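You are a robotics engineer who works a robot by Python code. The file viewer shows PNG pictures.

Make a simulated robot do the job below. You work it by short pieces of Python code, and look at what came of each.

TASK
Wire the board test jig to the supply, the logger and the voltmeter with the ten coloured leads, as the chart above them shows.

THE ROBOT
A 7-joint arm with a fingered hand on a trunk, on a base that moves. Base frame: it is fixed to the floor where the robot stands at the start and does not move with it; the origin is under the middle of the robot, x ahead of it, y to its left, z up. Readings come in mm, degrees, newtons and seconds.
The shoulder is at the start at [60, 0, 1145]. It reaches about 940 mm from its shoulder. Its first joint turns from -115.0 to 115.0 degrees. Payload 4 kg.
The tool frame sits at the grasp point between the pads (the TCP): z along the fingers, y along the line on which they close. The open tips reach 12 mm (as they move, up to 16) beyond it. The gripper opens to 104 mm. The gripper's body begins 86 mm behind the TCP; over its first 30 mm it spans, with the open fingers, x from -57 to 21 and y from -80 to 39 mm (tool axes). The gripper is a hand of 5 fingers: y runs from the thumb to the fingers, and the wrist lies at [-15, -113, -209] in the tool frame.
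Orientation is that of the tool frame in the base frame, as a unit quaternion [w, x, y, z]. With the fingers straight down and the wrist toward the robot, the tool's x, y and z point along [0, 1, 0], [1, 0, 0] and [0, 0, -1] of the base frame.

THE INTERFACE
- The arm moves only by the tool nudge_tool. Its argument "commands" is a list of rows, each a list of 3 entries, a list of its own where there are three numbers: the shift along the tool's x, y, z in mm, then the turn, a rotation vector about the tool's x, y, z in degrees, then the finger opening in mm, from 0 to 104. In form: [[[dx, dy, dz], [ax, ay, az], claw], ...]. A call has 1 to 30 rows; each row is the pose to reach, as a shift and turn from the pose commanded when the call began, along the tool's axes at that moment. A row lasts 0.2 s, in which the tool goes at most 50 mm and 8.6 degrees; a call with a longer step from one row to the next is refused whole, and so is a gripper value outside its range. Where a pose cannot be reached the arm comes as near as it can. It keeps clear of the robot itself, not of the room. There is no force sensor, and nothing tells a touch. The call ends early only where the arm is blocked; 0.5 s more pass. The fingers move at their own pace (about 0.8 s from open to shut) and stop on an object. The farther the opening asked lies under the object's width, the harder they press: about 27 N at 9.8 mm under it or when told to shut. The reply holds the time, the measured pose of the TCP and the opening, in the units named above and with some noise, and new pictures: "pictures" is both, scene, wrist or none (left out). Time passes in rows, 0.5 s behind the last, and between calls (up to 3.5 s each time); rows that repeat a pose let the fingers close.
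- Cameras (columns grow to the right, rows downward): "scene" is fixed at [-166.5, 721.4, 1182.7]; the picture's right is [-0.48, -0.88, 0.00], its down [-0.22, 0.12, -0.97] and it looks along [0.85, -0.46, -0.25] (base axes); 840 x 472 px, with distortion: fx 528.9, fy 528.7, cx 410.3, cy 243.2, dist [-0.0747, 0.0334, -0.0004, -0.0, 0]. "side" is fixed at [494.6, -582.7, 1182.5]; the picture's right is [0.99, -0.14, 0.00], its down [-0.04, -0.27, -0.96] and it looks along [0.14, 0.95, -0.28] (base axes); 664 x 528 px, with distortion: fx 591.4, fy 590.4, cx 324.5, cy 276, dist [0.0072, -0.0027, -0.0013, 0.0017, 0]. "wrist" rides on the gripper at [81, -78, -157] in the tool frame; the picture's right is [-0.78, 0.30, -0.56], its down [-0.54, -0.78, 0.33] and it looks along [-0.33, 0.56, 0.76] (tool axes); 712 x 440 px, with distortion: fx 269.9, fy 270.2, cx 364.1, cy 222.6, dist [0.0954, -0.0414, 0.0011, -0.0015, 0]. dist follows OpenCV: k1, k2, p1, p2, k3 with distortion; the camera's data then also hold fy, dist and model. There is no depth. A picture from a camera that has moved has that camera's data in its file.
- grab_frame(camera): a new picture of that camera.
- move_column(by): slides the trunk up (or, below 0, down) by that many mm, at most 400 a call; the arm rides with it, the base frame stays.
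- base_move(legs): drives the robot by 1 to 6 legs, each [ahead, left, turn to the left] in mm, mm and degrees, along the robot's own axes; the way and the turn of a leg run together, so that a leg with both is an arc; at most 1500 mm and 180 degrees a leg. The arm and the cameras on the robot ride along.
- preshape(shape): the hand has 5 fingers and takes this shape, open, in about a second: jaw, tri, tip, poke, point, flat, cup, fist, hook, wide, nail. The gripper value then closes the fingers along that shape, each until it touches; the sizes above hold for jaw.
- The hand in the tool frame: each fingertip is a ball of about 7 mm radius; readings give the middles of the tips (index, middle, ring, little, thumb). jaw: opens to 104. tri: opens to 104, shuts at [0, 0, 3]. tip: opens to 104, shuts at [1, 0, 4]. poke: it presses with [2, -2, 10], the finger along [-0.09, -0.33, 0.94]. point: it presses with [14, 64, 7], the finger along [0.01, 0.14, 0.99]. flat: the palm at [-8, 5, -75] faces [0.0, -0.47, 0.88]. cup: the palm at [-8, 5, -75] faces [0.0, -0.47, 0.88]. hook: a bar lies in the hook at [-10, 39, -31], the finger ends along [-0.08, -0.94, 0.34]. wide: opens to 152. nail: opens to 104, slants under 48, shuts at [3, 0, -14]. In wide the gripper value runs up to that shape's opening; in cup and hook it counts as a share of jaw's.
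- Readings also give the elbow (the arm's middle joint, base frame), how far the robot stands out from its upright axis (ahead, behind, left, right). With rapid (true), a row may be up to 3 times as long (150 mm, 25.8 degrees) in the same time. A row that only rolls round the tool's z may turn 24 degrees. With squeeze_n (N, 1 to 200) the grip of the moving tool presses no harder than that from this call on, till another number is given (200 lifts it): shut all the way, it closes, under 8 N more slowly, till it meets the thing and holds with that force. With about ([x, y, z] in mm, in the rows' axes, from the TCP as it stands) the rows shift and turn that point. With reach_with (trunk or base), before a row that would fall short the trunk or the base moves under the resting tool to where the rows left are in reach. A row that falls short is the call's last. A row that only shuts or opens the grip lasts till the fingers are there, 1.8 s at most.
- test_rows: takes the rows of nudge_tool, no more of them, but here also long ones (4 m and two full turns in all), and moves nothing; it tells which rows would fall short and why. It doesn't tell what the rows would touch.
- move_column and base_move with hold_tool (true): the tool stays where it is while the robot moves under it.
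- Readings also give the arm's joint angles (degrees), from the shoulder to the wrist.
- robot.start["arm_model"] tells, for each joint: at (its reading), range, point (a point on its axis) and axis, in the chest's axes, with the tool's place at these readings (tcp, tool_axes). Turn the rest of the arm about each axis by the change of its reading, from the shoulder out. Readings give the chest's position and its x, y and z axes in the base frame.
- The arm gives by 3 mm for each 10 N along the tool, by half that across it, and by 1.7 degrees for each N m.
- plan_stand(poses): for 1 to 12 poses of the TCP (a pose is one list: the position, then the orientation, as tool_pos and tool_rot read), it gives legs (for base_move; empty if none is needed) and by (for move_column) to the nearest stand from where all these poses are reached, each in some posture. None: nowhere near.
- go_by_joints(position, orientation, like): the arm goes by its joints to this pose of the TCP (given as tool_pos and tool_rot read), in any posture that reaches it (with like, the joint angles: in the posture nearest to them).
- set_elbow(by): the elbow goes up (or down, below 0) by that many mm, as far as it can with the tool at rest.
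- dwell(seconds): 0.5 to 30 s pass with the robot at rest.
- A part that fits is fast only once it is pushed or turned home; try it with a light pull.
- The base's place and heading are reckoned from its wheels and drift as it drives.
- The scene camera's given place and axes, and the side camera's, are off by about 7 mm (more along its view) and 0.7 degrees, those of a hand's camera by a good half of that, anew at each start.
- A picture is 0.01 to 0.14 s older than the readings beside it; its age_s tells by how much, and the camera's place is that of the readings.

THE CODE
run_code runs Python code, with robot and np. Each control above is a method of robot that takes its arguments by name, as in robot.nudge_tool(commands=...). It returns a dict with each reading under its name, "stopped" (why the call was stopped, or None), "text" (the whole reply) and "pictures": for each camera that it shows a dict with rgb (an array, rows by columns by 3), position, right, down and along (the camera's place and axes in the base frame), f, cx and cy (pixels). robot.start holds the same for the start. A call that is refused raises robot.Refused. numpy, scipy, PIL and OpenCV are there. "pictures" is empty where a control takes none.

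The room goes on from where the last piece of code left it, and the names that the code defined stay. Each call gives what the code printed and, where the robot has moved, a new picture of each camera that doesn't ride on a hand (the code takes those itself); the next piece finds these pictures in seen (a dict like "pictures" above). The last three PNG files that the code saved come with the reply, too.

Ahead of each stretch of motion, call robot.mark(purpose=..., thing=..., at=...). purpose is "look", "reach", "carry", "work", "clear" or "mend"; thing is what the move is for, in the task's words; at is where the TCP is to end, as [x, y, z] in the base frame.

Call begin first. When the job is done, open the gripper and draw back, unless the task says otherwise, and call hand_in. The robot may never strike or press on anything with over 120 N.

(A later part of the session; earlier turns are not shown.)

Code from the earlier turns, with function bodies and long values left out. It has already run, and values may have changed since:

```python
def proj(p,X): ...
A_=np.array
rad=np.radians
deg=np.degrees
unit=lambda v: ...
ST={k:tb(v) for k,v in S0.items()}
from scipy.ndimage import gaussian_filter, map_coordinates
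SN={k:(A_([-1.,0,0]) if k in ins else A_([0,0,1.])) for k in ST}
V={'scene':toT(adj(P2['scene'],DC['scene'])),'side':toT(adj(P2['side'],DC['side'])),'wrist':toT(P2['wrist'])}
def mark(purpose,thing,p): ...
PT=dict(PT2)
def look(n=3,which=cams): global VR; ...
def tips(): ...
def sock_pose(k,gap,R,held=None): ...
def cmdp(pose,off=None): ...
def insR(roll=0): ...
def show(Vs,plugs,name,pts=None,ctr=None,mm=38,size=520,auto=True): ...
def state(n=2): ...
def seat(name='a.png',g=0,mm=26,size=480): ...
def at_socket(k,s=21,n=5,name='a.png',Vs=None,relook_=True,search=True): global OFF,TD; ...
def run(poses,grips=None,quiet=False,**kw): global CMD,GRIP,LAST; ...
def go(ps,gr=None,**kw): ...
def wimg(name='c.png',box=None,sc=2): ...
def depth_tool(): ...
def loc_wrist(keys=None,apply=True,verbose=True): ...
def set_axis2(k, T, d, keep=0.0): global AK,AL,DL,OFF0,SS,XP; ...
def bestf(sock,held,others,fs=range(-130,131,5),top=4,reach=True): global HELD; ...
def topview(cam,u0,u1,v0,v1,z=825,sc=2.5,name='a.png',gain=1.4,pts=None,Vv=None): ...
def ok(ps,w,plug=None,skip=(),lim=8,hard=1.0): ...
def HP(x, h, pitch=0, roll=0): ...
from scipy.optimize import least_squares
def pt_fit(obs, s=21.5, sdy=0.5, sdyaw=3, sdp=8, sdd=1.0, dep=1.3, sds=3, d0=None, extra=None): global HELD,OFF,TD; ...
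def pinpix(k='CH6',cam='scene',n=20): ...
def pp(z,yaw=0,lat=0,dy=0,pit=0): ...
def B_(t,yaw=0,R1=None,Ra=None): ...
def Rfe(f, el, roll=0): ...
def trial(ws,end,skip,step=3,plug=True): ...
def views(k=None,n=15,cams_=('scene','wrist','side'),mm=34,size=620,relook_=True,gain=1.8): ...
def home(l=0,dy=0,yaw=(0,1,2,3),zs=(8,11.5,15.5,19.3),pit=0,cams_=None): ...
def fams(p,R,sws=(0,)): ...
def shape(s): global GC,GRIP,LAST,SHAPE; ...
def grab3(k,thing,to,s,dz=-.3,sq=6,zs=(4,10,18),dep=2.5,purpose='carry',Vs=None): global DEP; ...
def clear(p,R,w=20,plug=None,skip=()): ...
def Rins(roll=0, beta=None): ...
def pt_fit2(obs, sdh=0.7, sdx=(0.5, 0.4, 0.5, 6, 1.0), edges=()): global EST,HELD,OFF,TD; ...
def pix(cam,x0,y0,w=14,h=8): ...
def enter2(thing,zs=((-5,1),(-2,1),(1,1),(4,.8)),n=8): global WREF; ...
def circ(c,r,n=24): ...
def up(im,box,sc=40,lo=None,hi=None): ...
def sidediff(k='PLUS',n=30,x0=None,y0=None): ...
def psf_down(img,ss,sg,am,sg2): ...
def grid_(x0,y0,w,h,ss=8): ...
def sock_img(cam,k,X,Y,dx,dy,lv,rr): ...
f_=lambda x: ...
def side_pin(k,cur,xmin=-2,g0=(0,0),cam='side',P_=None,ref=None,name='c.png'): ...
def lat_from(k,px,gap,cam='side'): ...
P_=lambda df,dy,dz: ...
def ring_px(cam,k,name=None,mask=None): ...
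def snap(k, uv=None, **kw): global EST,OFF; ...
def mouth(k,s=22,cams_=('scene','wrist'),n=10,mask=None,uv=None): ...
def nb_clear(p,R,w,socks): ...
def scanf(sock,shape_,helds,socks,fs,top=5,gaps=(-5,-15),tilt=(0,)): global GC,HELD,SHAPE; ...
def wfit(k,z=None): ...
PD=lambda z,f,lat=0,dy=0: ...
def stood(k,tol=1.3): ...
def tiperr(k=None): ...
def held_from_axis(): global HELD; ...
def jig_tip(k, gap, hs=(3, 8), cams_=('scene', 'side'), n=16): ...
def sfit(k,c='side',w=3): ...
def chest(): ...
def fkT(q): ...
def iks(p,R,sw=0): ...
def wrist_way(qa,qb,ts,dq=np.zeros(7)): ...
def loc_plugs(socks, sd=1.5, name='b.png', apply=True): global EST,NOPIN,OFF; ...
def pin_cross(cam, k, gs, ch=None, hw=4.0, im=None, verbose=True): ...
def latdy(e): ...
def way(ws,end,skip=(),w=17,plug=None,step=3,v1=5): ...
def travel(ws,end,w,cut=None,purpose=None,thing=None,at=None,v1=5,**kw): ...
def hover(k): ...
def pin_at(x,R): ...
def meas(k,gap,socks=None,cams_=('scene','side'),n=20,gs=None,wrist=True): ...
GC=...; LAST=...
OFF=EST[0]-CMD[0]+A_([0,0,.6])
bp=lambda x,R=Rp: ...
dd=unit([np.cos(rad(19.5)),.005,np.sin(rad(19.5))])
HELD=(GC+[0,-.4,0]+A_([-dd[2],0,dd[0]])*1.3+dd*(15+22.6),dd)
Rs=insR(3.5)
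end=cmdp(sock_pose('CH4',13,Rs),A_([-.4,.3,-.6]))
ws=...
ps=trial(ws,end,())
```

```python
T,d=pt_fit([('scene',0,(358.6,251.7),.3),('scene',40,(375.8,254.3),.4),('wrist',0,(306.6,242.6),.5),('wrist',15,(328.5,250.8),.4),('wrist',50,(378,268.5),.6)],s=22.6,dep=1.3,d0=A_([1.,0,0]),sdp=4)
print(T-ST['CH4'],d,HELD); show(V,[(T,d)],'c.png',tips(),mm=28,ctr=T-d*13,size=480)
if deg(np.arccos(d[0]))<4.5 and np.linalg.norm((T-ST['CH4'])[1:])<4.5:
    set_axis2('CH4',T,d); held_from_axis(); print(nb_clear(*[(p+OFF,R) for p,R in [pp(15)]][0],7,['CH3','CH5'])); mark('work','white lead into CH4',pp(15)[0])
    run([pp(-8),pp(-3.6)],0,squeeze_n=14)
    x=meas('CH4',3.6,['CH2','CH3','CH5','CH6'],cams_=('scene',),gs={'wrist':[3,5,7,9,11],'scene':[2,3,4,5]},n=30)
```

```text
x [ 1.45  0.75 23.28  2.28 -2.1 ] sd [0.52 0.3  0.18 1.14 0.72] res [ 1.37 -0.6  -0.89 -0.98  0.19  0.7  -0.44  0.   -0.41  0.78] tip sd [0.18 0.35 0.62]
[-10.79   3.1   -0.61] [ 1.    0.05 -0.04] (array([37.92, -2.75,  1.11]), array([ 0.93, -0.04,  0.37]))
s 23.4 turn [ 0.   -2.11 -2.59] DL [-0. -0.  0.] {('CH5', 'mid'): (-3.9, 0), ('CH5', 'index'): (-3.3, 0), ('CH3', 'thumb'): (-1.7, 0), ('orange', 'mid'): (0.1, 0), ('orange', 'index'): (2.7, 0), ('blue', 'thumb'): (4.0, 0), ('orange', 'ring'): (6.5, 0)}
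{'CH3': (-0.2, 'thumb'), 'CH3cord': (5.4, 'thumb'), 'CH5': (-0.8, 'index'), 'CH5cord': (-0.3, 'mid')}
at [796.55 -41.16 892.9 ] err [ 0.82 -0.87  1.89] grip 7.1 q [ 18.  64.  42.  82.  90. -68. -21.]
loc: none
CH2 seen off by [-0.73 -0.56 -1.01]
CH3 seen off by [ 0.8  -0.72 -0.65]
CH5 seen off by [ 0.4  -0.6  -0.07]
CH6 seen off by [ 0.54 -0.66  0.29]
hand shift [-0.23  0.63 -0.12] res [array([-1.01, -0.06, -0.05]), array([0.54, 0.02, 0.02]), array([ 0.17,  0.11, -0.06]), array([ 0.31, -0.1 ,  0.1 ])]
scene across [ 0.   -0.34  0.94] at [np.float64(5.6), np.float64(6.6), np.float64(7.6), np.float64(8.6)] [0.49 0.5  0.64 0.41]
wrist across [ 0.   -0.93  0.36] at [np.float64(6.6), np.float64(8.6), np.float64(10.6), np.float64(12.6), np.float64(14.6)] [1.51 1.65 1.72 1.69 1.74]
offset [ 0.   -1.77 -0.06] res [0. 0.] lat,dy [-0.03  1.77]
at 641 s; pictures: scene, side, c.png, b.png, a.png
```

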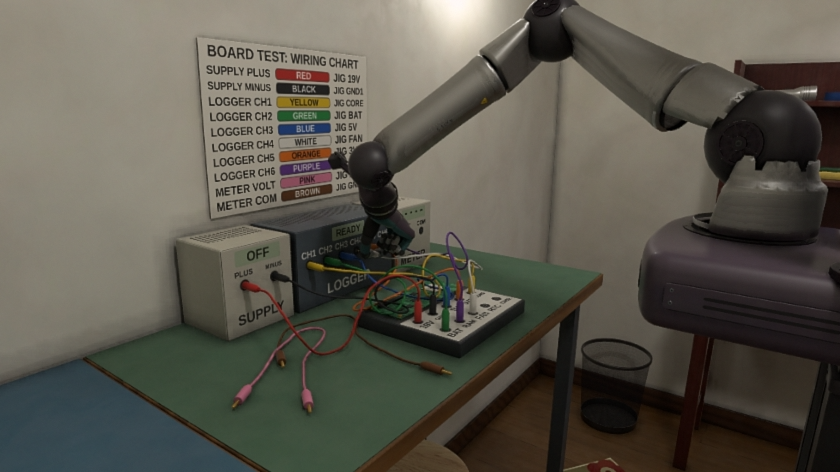

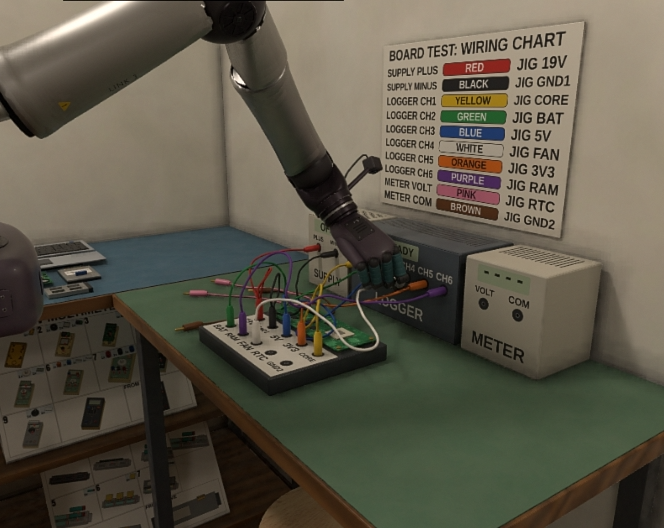

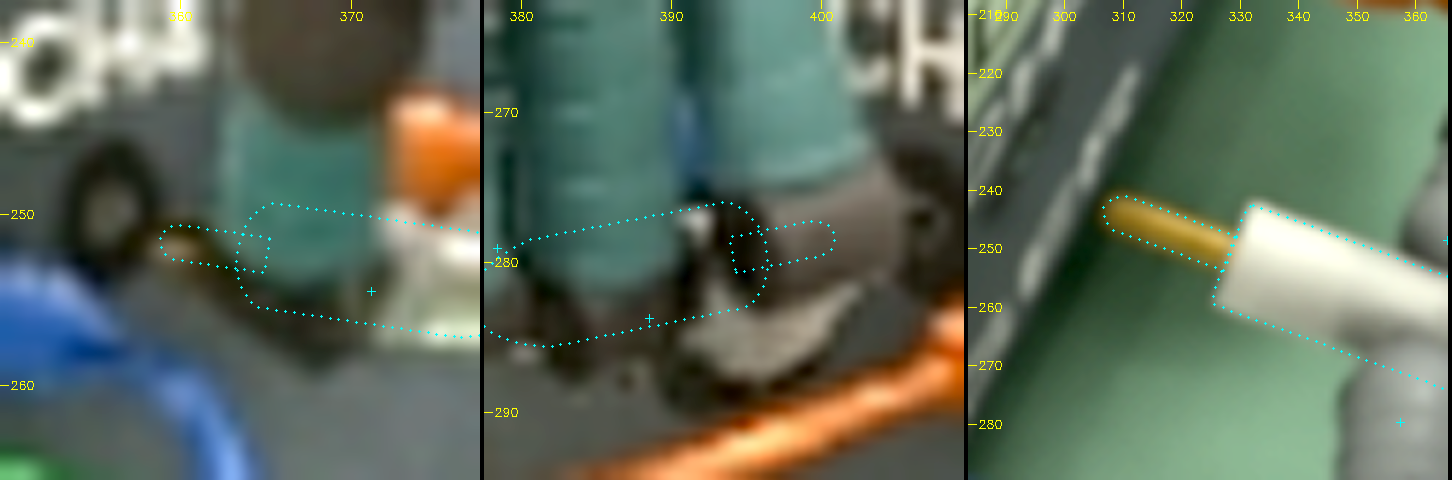

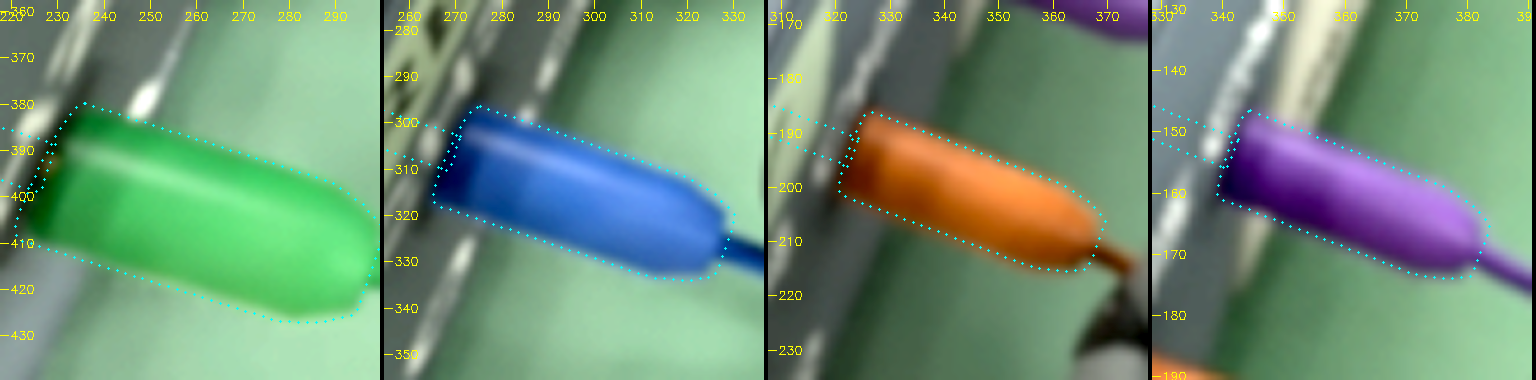

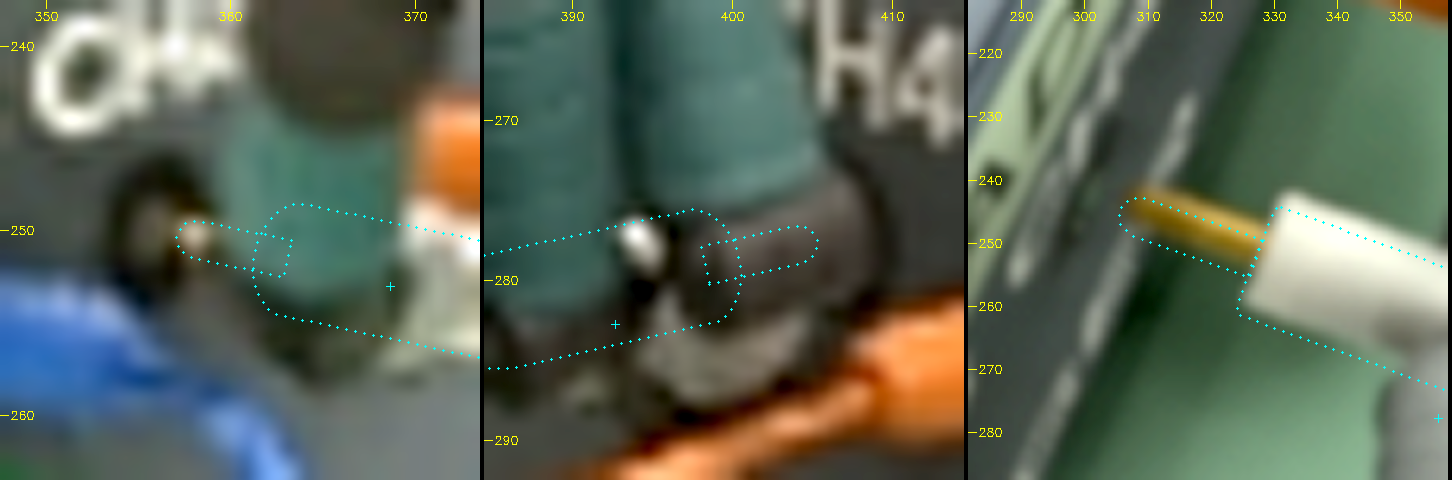

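```python
L,DY=-latdy(A_([0,-1.6,-.1])); print(L,DY)
run([pp(-2.2,0,L,DY)],0)
x=meas('CH4',2.3,['CH2','CH3','CH5','CH6'],cams_=('scene',),gs={'wrist':[3,5,7,9,11],'scene':[2,3,4,5]},n=30)
```

```text
-0.025325459199022814 -1.6031215822728846
at [798.82 -40.6  890.1 ] err [ 1.7  -1.91 -1.03] grip 7.1 q [ 18.  64.  42.  82.  90. -68. -21.]
loc: none
CH2 seen off by [-0.59 -0.99 -1.07]
CH3 seen off by [ 0.95 -0.99 -0.71]
CH5 seen off by [ 0.39 -0.51  0.04]
CH6 seen off by [ 0.56 -0.67  0.2 ]
hand shift [-0.32  0.96  0.34] res [array([-0.94, -0.1 , -0.05]), array([0.62, 0.03, 0.02]), array([ 0.08,  0.14, -0.09]), array([ 0.25, -0.11,  0.1 ])]
scene across [ 0.   -0.34  0.94] at [np.float64(4.3), np.float64(5.3), np.float64(6.3), np.float64(7.3)] [-0.69 -0.62 -1.44 -4.3 ]
wrist across [ 0.   -0.93  0.37] at [np.float64(5.3), np.float64(7.3), np.float64(9.3), np.float64(11.3), np.float64(13.3)] [-0.05 -0.02  0.02  0.01  0.05]
offset [ 0.   -0.44 -1.13] res [-0. -0.] lat,dy [1.11 0.51]
at 642 s; pictures: scene, side, b.png, a.png
```

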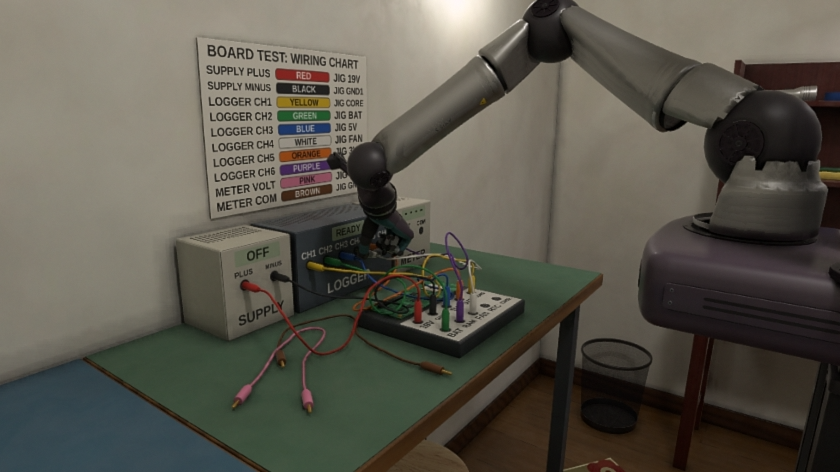

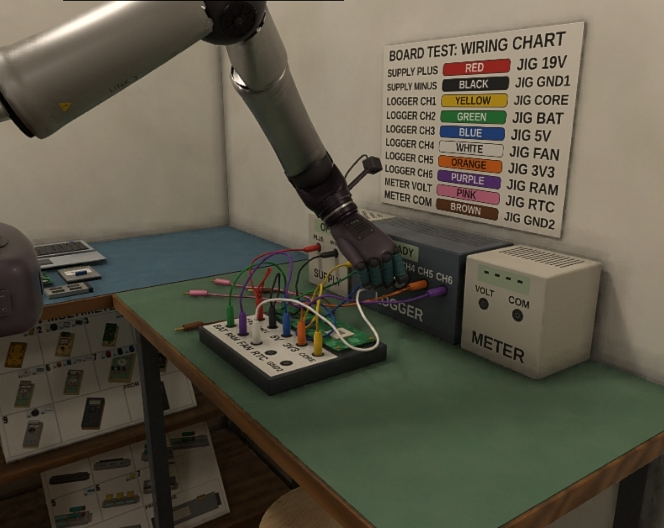

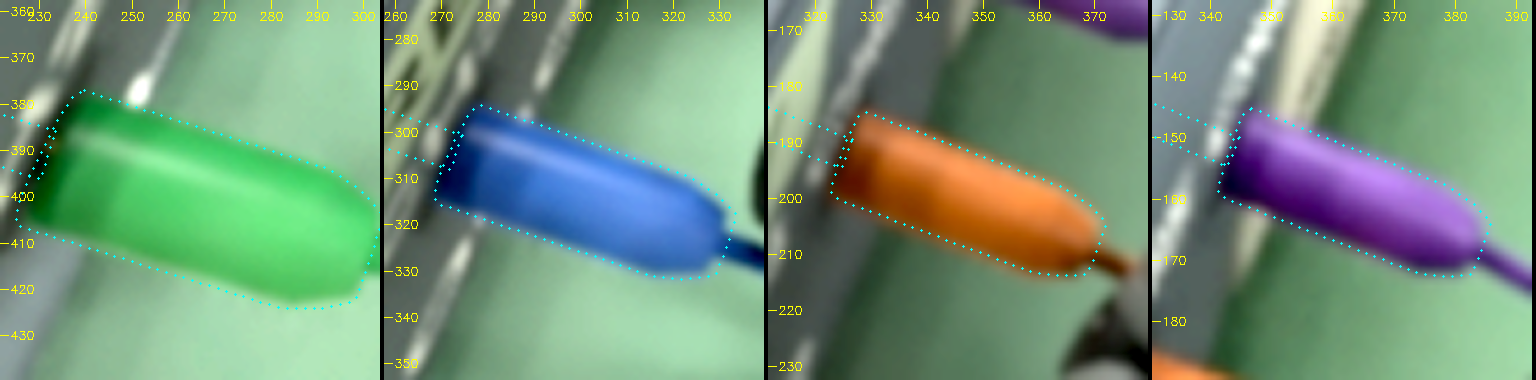

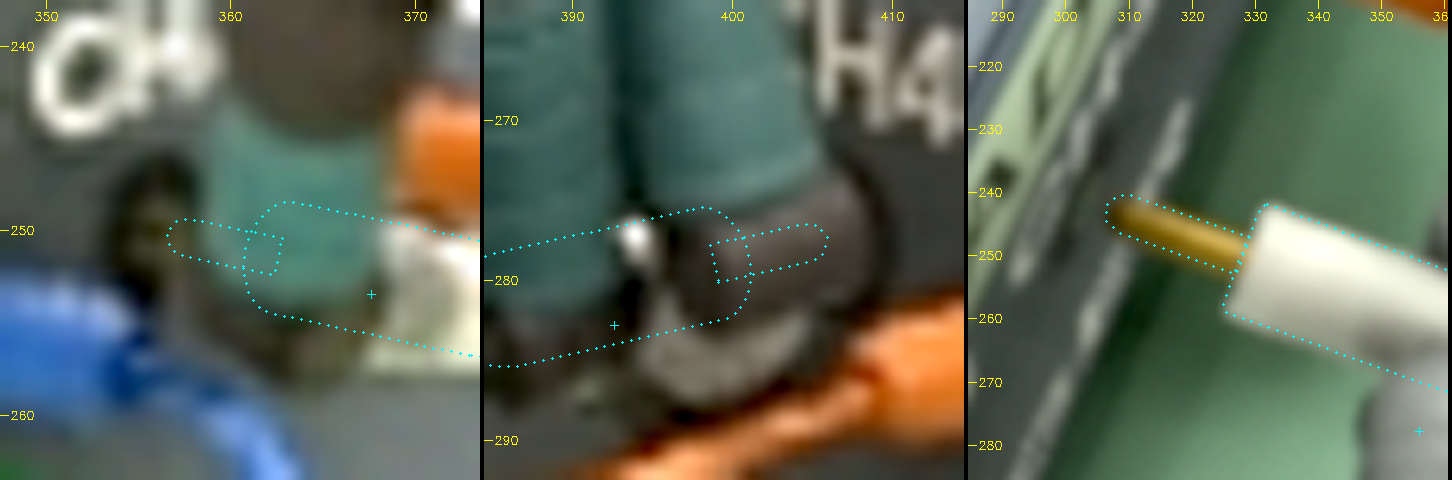

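```python
dl=-latdy(A_([0,-.2,-.7])); L+=dl[0]; DY+=dl[1]; print(L,DY)
run([pp(-1.5,0,L,DY),pp(.8,0,L,DY),pp(3.2,0,L,DY),pp(5.5,0,L,DY)],0); state(12); loc_plugs(['CH3','CH5']); seat(g=15-5.3)
```

```text
-0.7152441441517894 -1.8459294514139608
at [803.14 -38.36 891.6 ] err [-1.68  0.12 -0.24] grip 7.1 q [ 17.  65.  42.  80.  90. -68. -22.]
loc: none
  give 3.4 (lat 1.1, y 1.5) tips over panel [35.42 37.42] past axis [-1.26 -2.11] y [12.93 -9.77]
CH3 seen off by [ 0.63 -0.96 -0.52]
CH5 seen off by [ 0.38 -0.71  0.07]
hand shift [-0.5   0.84  0.1 ] res [array([ 0.13, -0.05,  0.01]), array([-0.11,  0.02, -0.01])]
at 643 s; pictures: scene, side, b.png, a.png
```

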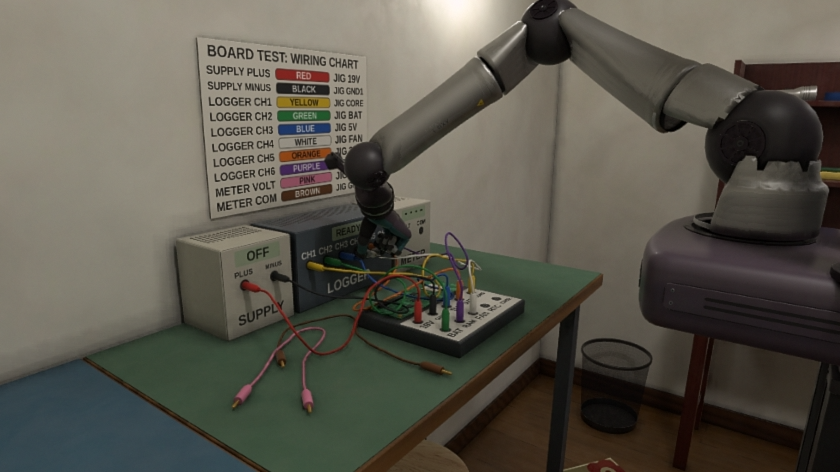

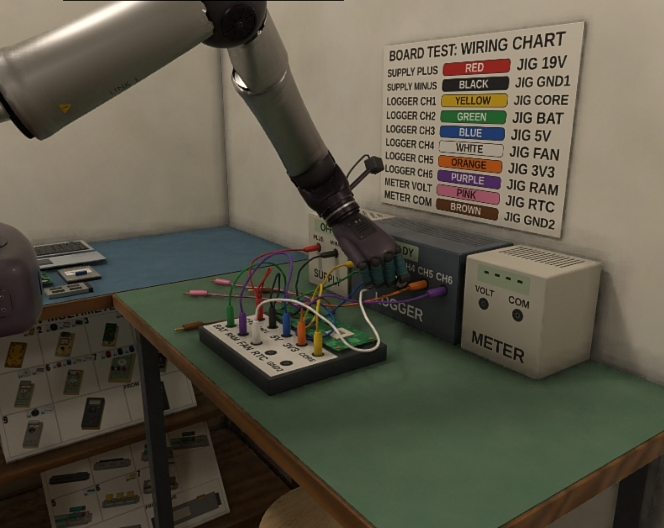

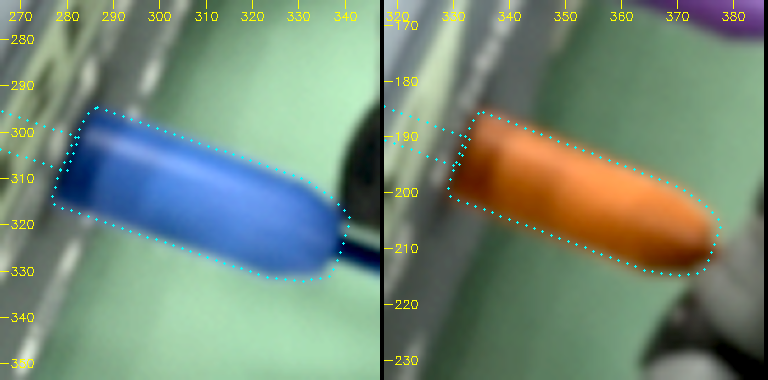

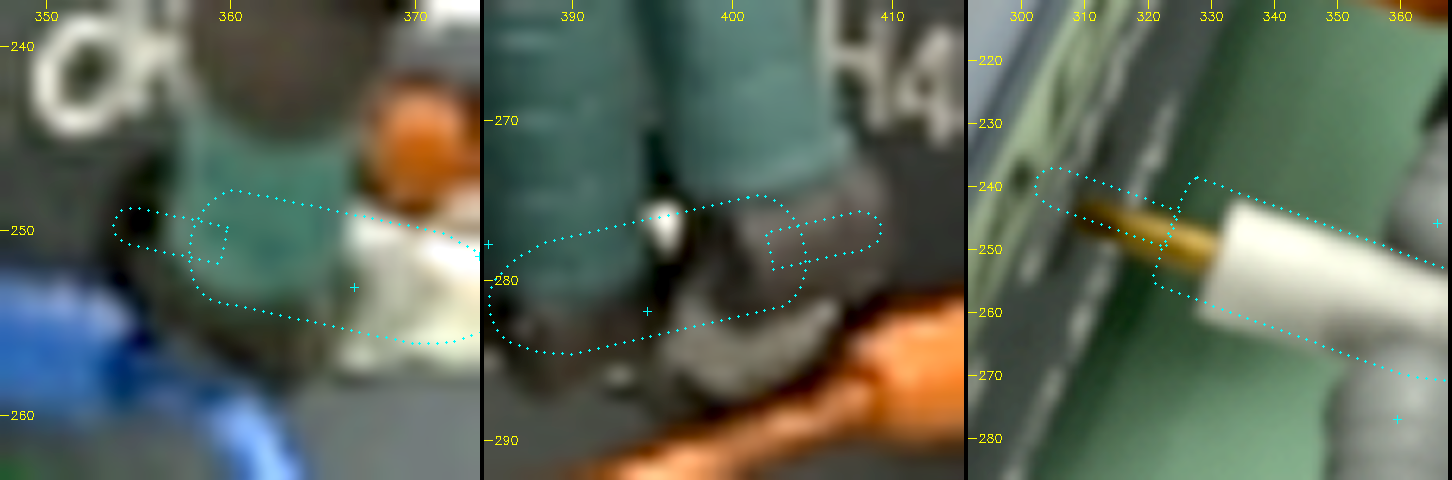

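```python
pin_cross('wrist','CH4',[3,5,7,9,11],hw=3)
DY+=.9; mark('mend','white lead into CH4',pp(-3)[0])
run([pp(-1,0,L,DY),pp(-5.5,0,L,DY),pp(-4.2,0,L,DY),pp(-3.2,0,L,DY)],0)
x=meas('CH4',3.4,['CH2','CH3','CH5','CH6'],cams_=('scene',),gs={'wrist':[3,5,7,9,11],'scene':[1,2,3,4]},n=40)
pix('scene',353,246,9,9); print(proj(V['scene'],A_([ST['CH4']+SN['CH4']*g for g in (0,3.4,5.4,8)])))
```

```text
wrist across [ 0.   -0.93  0.38] at [3, 5, 7, 9, 11] [-1.23 -1.25 -1.18 -1.09 -0.96]
at [795.71 -38.08 891.2 ] err [-0.41  1.3  -0.58] grip 6.6 q [ 18.  64.  42.  82.  90. -68. -21.]
loc: none
CH2 seen off by [-1.16  0.39 -0.93]
CH3 seen off by [ 0.3   0.27 -0.79]
CH5 seen off by [-0.05  0.23 -0.39]
CH6 seen off by [ 0.14 -0.13 -0.22]
hand shift [ 0.22 -0.35 -0.07] res [array([-0.99, -0.06, -0.05]), array([0.48, 0.05, 0.01]), array([ 0.15,  0.13, -0.08]), array([ 0.34, -0.11,  0.12])]
scene across [ 0.   -0.34  0.94] at [np.float64(4.4), np.float64(5.4), np.float64(6.4), np.float64(7.4)] [-0.28 -2.21 -4.19 -4.45]
wrist across [ 0.   -0.93  0.37] at [np.float64(6.4), np.float64(8.4), np.float64(10.4), np.float64(12.4), np.float64(14.4)] [2.14 2.17 2.16 2.04 1.97]
offset [ 0.   -3.81 -3.74] res [0. 0.] lat,dy [3.56 4.04]
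    [353 354 355 356 357 358 359 360 361]
246 [ 0  0  1  1  1 -1 -3 -4 -7] [15 16 14 11 11 17 22 24 23]
247 [ 0  1  1  2  1 -1 -2 -5 -6] [15 12  9  8  8 11 20 24 22]
248 [ 0  1  1  2  2  0 -2 -6 -7] [14  9  9 11  8  9 17 23 23]
249 [ 1  1  2  2  2  1 -3 -5 -7] [13  8 12 17 15 10 19 22 23]
250 [ 1  1  2  3  3  1 -2 -5 -7] [13  8 11 17 19 16 23 23 22]
251 [ 0  1  2  3  2  1 -2 -4 -7] [11  8 12 11 19 15 18 24 23]
252 [-2  0  2  2  3  2  0 -2 -5] [11  7  8 10 17 16 16 19 21]
253 [-7 -3  0  2  2  2  1  0 -2] [18  9  7  8 16 17 15 13 14]
254 [-15  -9  -4  -1   2   2   2   1   1] [37 24 10 11 17 18 15 13 11]
[[355.89 250.02]
 [357.2  250.29]
 [357.97 250.45]
 [358.97 250.66]]
at 644 s; pictures: scene, side, b.png, a.png
```

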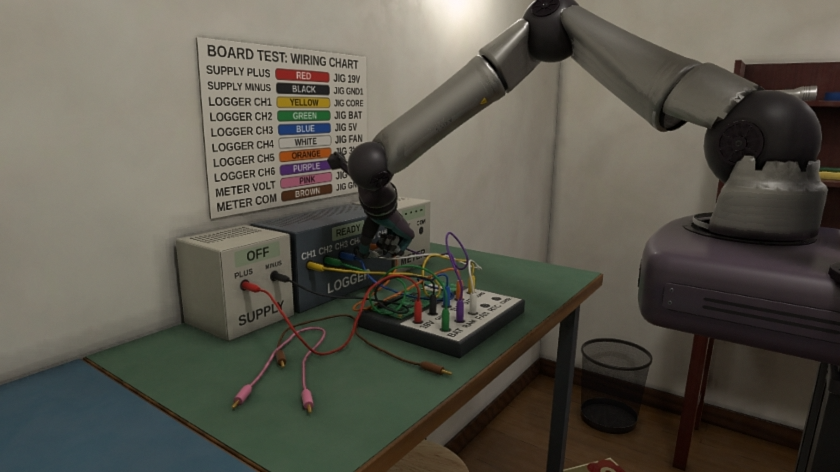

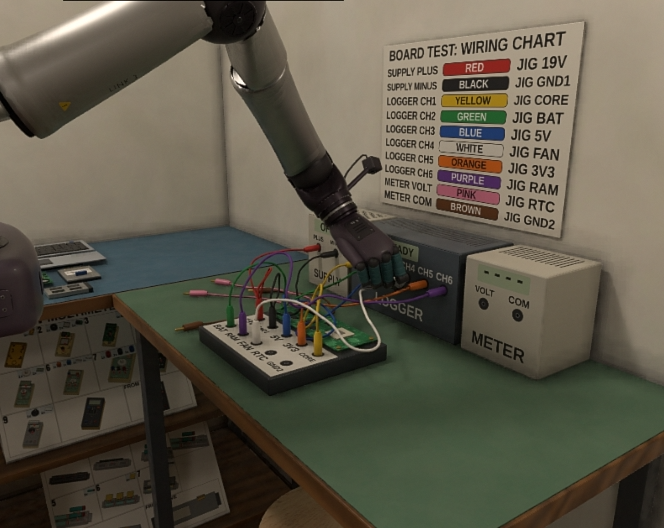

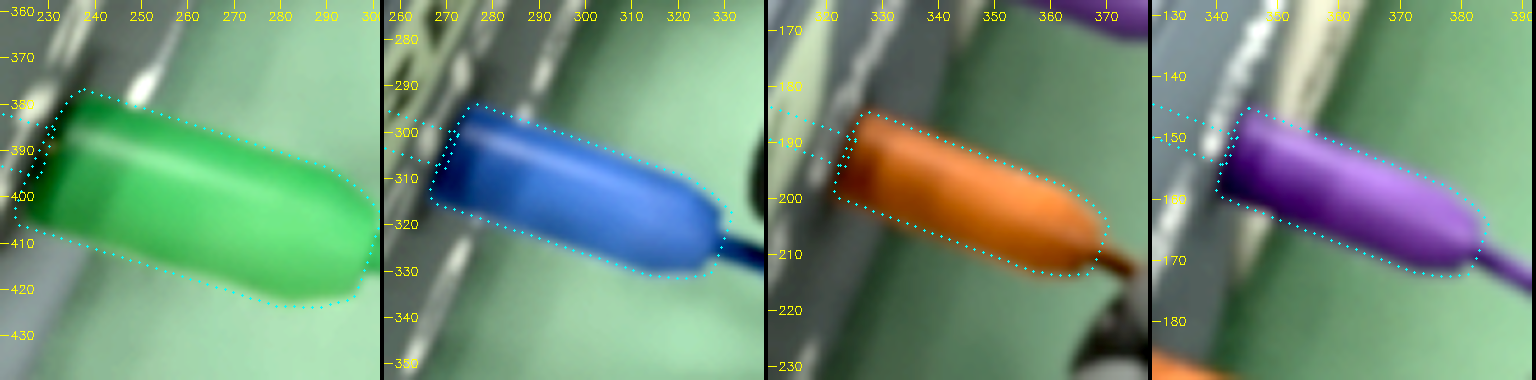

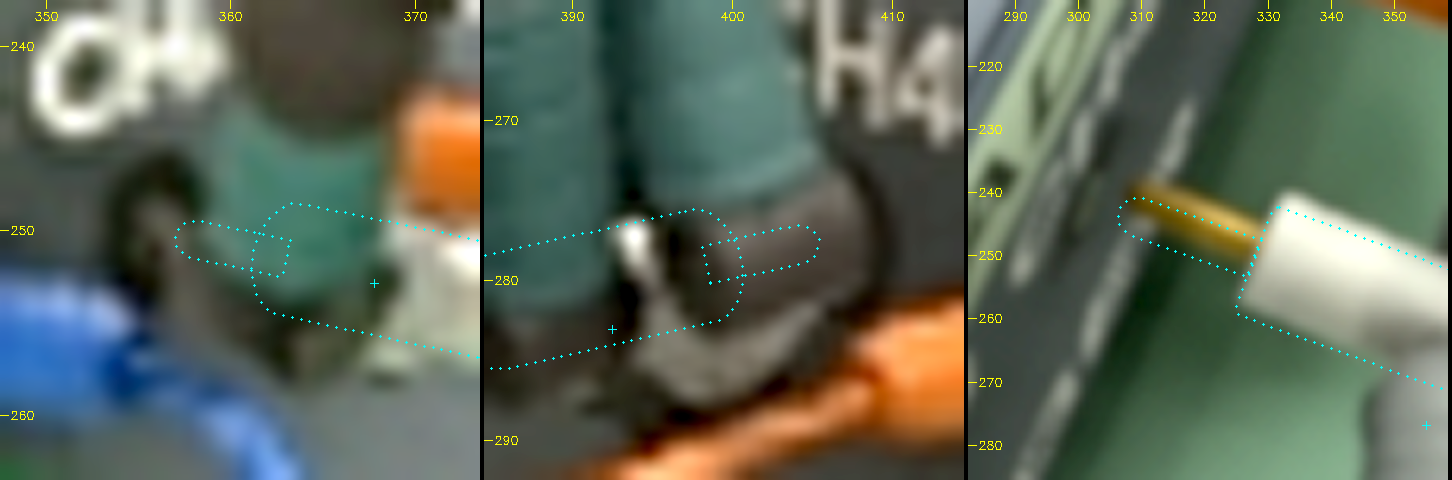

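```python
SAV={'a':({c:dict(V[c]) for c in V},EST,LAST['fingertips'])}
YW=-3.0
run([pp(-4.2,YW,L,DY)],0)
x=meas('CH4',4.4,['CH2','CH3','CH5','CH6'],cams_=('scene',),gs={'wrist':[3,5,7,9,11],'scene':[1,2,3,4]},n=40)
SAV['b']=({c:dict(V[c]) for c in V},EST,LAST['fingertips']); print(EST[0],SAV['a'][1][0])
pix('scene',353,246,9,9); print(proj(V['scene'],A_([ST['CH4']+SN['CH4']*g for g in (0,4.4,6.4,8)])))
```

```text
at [795.82 -39.91 892.8 ] err [ 0.69 -0.68  1.01] grip 6.7 q [ 19.  63.  42.  84.  89. -66. -23.]
loc: none
CH2 seen off by [-0.8  -0.64 -1.02]
CH3 seen off by [ 0.58 -0.7  -0.55]
CH5 seen off by [ 0.09 -0.48  0.01]
CH6 seen off by [ 0.21 -0.62  0.25]
hand shift [0.   0.65 0.01] res [array([-0.87, -0.08, -0.07]), array([0.54, 0.04, 0.03]), array([ 0.1 ,  0.12, -0.07]), array([ 0.23, -0.1 ,  0.11])]
scene across [ 0.   -0.34  0.94] at [np.float64(5.4), np.float64(6.4), np.float64(7.4), np.float64(8.4)] [1.69 1.5  1.29 0.69]
wrist across [ 0.   -0.93  0.37] at [np.float64(7.4), np.float64(9.4), np.float64(11.4), np.float64(13.4), np.float64(15.4)] [0.94 1.08 1.19 1.29 1.27]
offset [ 0.   -0.6   1.37] res [-0. -0.] lat,dy [-1.4   0.51]
[796.   -39.56 892.62] [796.87 -39.5  891.37]
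    [353 354 355 356 357 358 359 360 361]
246 [ 0  0  1  1  1  1 -1 -3 -6] [16 16 14 11 11 15 18 20 23]
247 [ 0  1  1  2  2  2  0 -3 -6] [16 13  9  7  7 10 17 22 24]
248 [ 0  1  2  3  3  3  1 -2 -6] [15 10  8  9  7 10 15 20 23]
249 [ 1  2  2  3  4  5  3 -1 -5] [14  8 12 18 14 11 12 17 22]
250 [ 0  1  3  3  4  5  3  0 -5] [12  8 15 19 18  8  8 14 21]
251 [ 0  2  2  3  3  3  3  1 -3] [11  8 13 16 10  8 10 10 17]
252 [-1  0  1  2  2  2  2  1 -1] [12  7  9  9  7  9 12  9 11]
253 [-7 -3 -1  1  2  1  2  2  0] [19 10  7  8  9 13 14 10  9]
254 [-15  -9  -4   0   1   1   1   1   1] [38 24 10 10 14 18 18 15 12]
[[355.89 250.02]
 [357.58 250.37]
 [358.35 250.53]
 [358.97 250.66]]
at 646 s; pictures: scene, side, b.png, a.png
```

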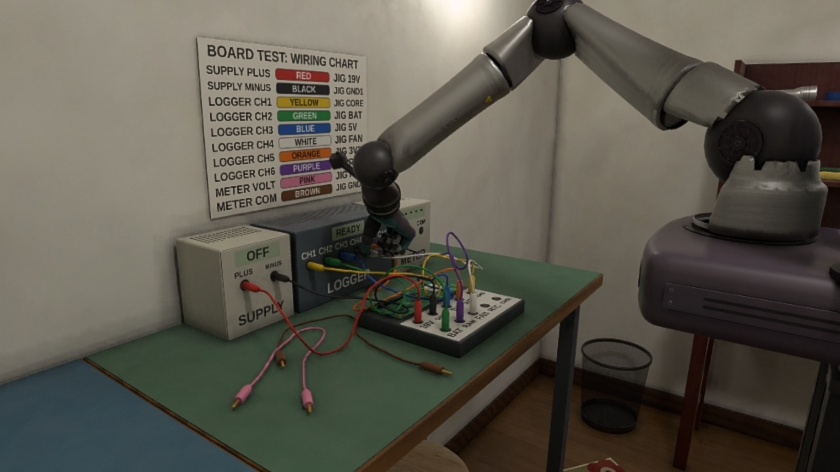

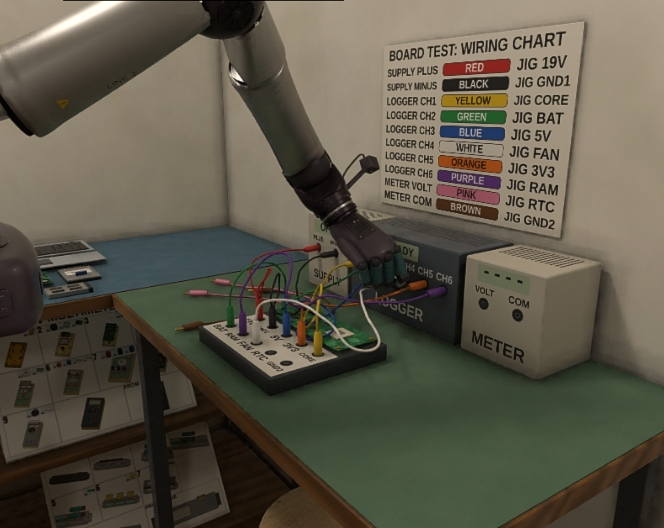

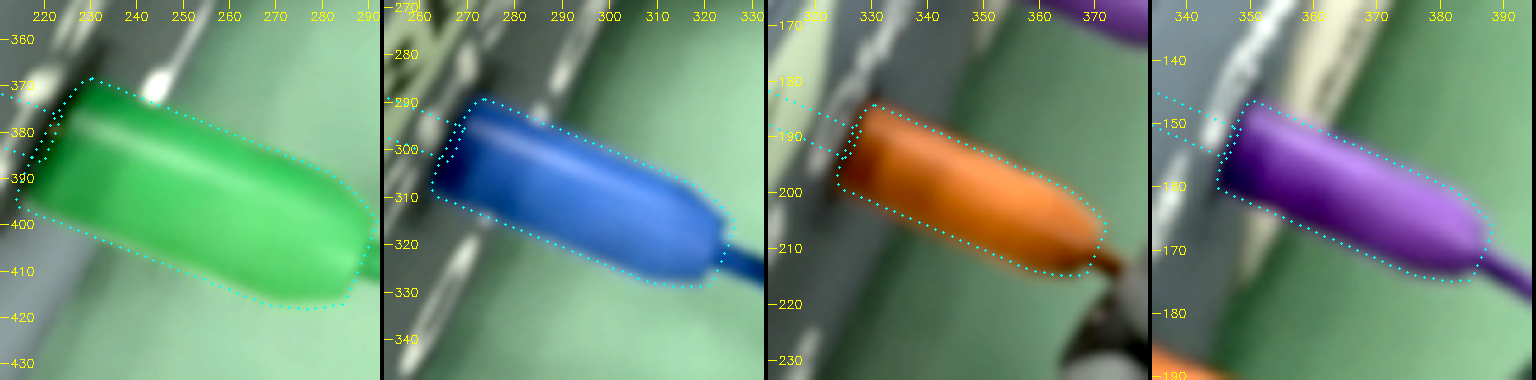

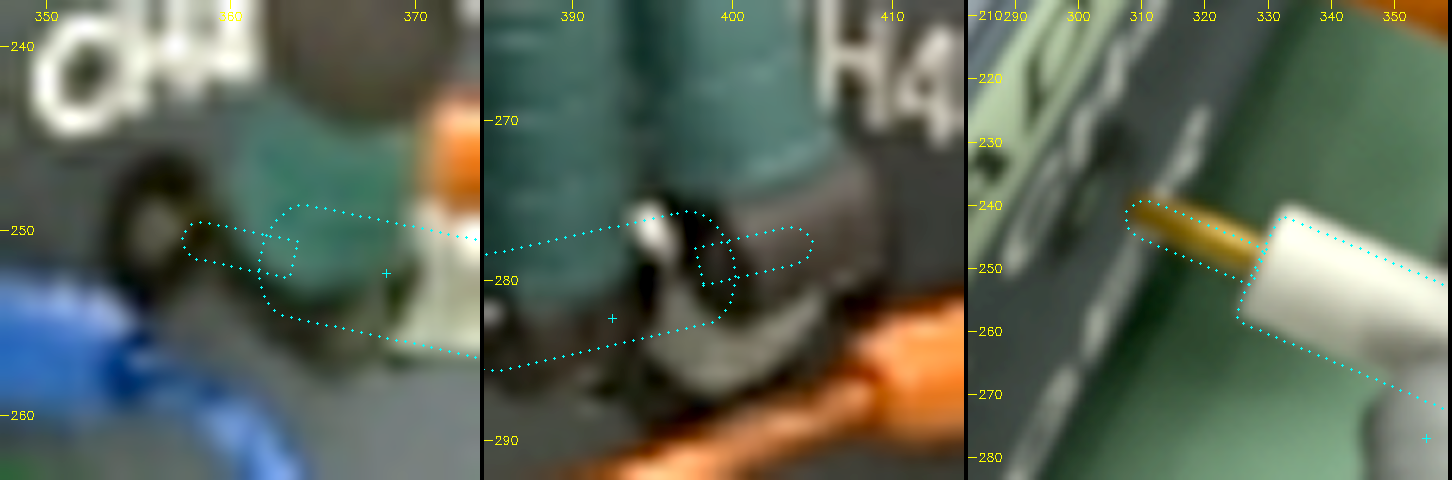

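```python
def reg(cam,A,B,box):
    x0,y0,x1,y1=box; a=A[cam]['rgb'].astype(float); b_=B[cam]['rgb'].astype(float); ys,xs=np.mgrid[y0:y1,x0:x1].astype(float); ra=a[y0:y1,x0:x1]
    f=lambda x:(np.stack([map_coordinates(b_[...,c],[ys+x[1],xs+x[0]],order=3,prefilter=False) for c in range(3)],-1)*x[2]-np.stack([map_coordinates(a[...,c],[ys,xs],order=3,prefilter=False) for c in range(3)],-1)).ravel()
    r=least_squares(f,[0,0,1],loss='soft_l1',f_scale=2,diff_step=None,x_scale=[1,1,.1]); return r.x[:2]
def hand_shift(A,B,X,boxes):
    J=[];s=[]
    for c,box in boxes.items():
        d_=reg(c,A,B,box); uv=proj(B[c],X)[0]; J.append(A_([proj(B[c],X+e)[0]-uv for e in np.eye(3)]).T); s.append(d_); print(c,'px',d_.round(2))
    x=np.linalg.lstsq(np.vstack(J),np.concatenate(s),rcond=None)[0]; print('hand moved',x.round(2),'res',(np.vstack(J)@x-np.concatenate(s)).round(2)); return x
BX={'side':(378,262,401,284),'scene':(362,232,385,257)}
dl=-latdy(A_([0,-.4,1.4])); L+=dl[0]; DY+=dl[1]; print(L,DY); mark('work','white lead into CH4',pp(15)[0])
run([pp(-2.6,YW,L,DY),pp(-1.3,YW,L,DY)],0)
x=meas('CH4',1.5,['CH2','CH3','CH5','CH6'],cams_=('scene',),gs={'wrist':[3,5,7,9,11],'scene':[1,2,3,4]},n=40)
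SAV['c']=({c:dict(V[c]) for c in V},EST,LAST['fingertips']); print(EST[0]-SAV['b'][1][0])
hand_shift(SAV['b'][0],V,ST['CH4']+[-40,0,15],BX)
```

```text
0.7018761690671695 -1.2587895827150166
at [798.42 -40.07 890.9 ] err [ 0.39 -1.21  0.51] grip 6.7 q [ 19.  63.  42.  83.  89. -66. -23.]
loc: none
CH2 seen off by [-0.6  -0.17 -1.06]
CH3 seen off by [ 0.86 -0.19 -0.65]
CH5 seen off by [ 0.36  0.01 -0.26]
CH6 seen off by [ 0.55 -0.18 -0.13]
hand shift [-0.27  0.17  0.3 ] res [array([-0.92, -0.07, -0.06]), array([0.56, 0.03, 0.03]), array([ 0.09,  0.11, -0.07]), array([ 0.28, -0.08,  0.09])]
scene across [ 0.   -0.34  0.94] at [np.float64(2.5), np.float64(3.5), np.float64(4.5), np.float64(5.5)] [-0.64 -0.64 -0.2  -0.59]
wrist across [ 0.   -0.93  0.37] at [np.float64(4.5), np.float64(6.5), np.float64(8.5), np.float64(10.5), np.float64(12.5)] [0.24 0.22 0.37 0.54 0.62]
offset [ 0.   -0.59 -0.74] res [-0.  0.] lat,dy [0.71 0.64]
[ 2.07  0.18 -1.37]
side px [0.82 0.58]
scene px [-0.89  0.55]
hand moved [ 2.02  0.24 -1.37] res [ 0.   -0.01  0.    0.01]
at 647 s; pictures: scene, side, b.png, a.png
```

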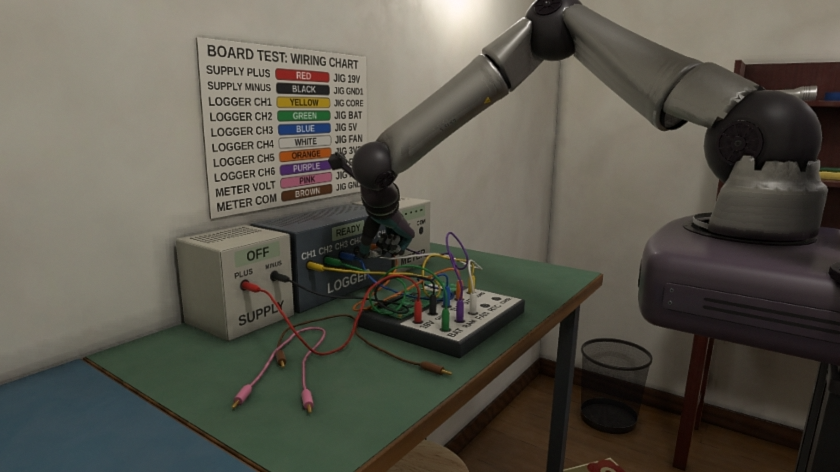

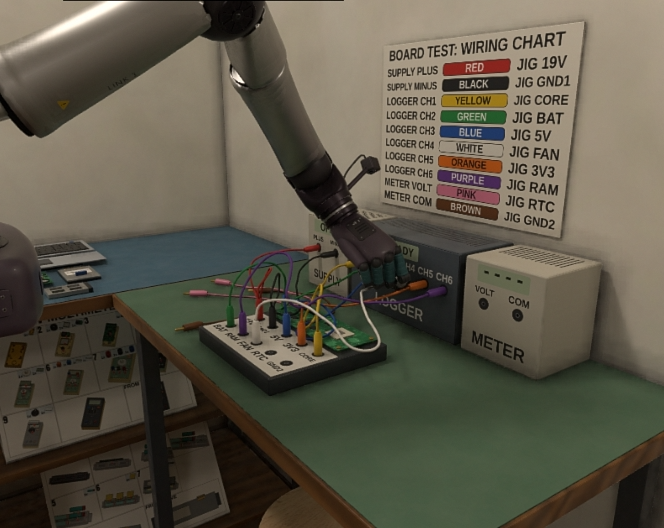

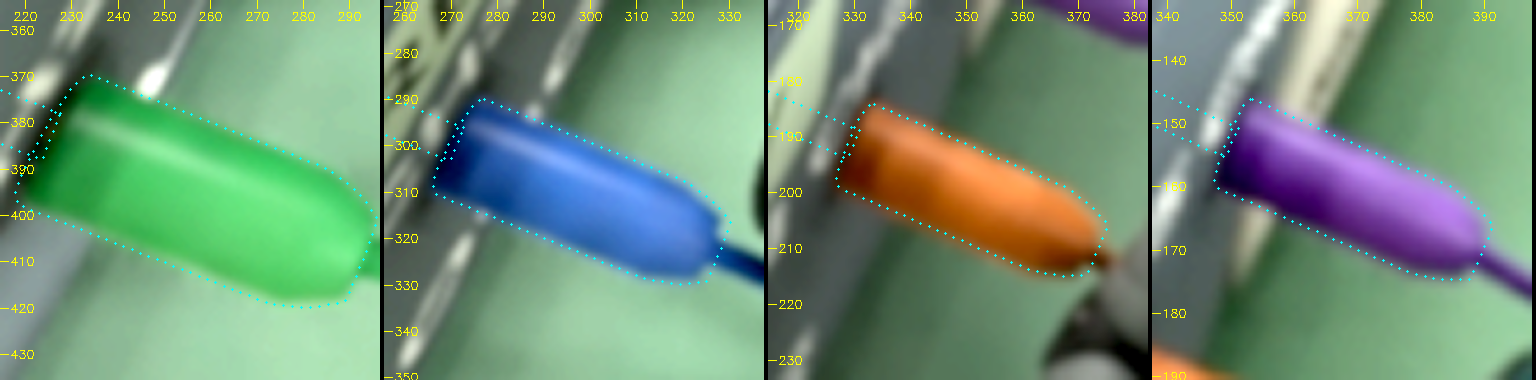

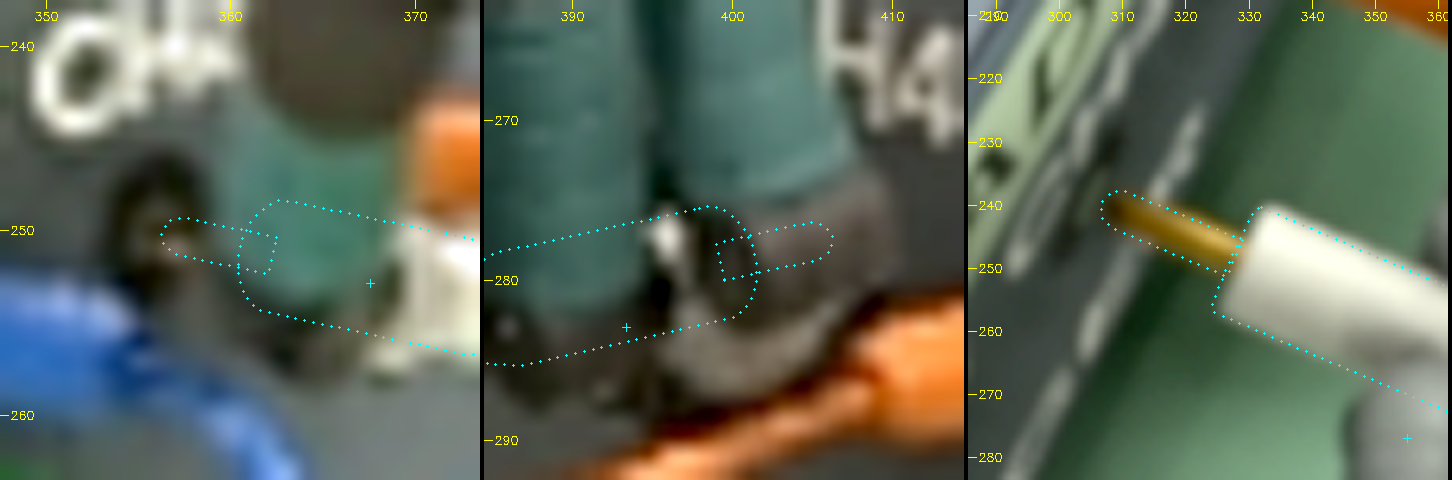

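```python
run([pp(.4,YW,L,DY),pp(2.4,YW,L,DY),pp(4.6,YW,L,DY)],0); state(20); loc_plugs(['CH3','CH5']); seat(g=15-3.8); hand_shift(SAV['c'][0],V,ST['CH4']+[-38,0,15],BX)
```

```text
at [804.   -39.11 891.1 ] err [ 0.07 -0.25  0.71] grip 6.7 q [ 18.  64.  42.  82.  89. -66. -24.]
loc: none
  give 1.3 (lat -0.3, y 1.4) tips over panel [33.63 35.3 ] past axis [ 0.  -1.5] y [ 12.83 -10.56]
CH3 seen off by [ 0.33 -0.13 -0.5 ]
CH5 seen off by [-0.34 -0.02  0.14]
hand shift [ 0.01  0.04 -0.1 ] res [array([0.32, 0.01, 0.01]), array([-0.32, -0.01, -0.  ])]
side px [ 2.87 -0.26]
scene px [-2.44 -0.17]
hand moved [ 6.13 -0.03 -0.61] res [-0.    0.01 -0.   -0.01]
at 648 s; pictures: scene, side, b.png, a.png
```

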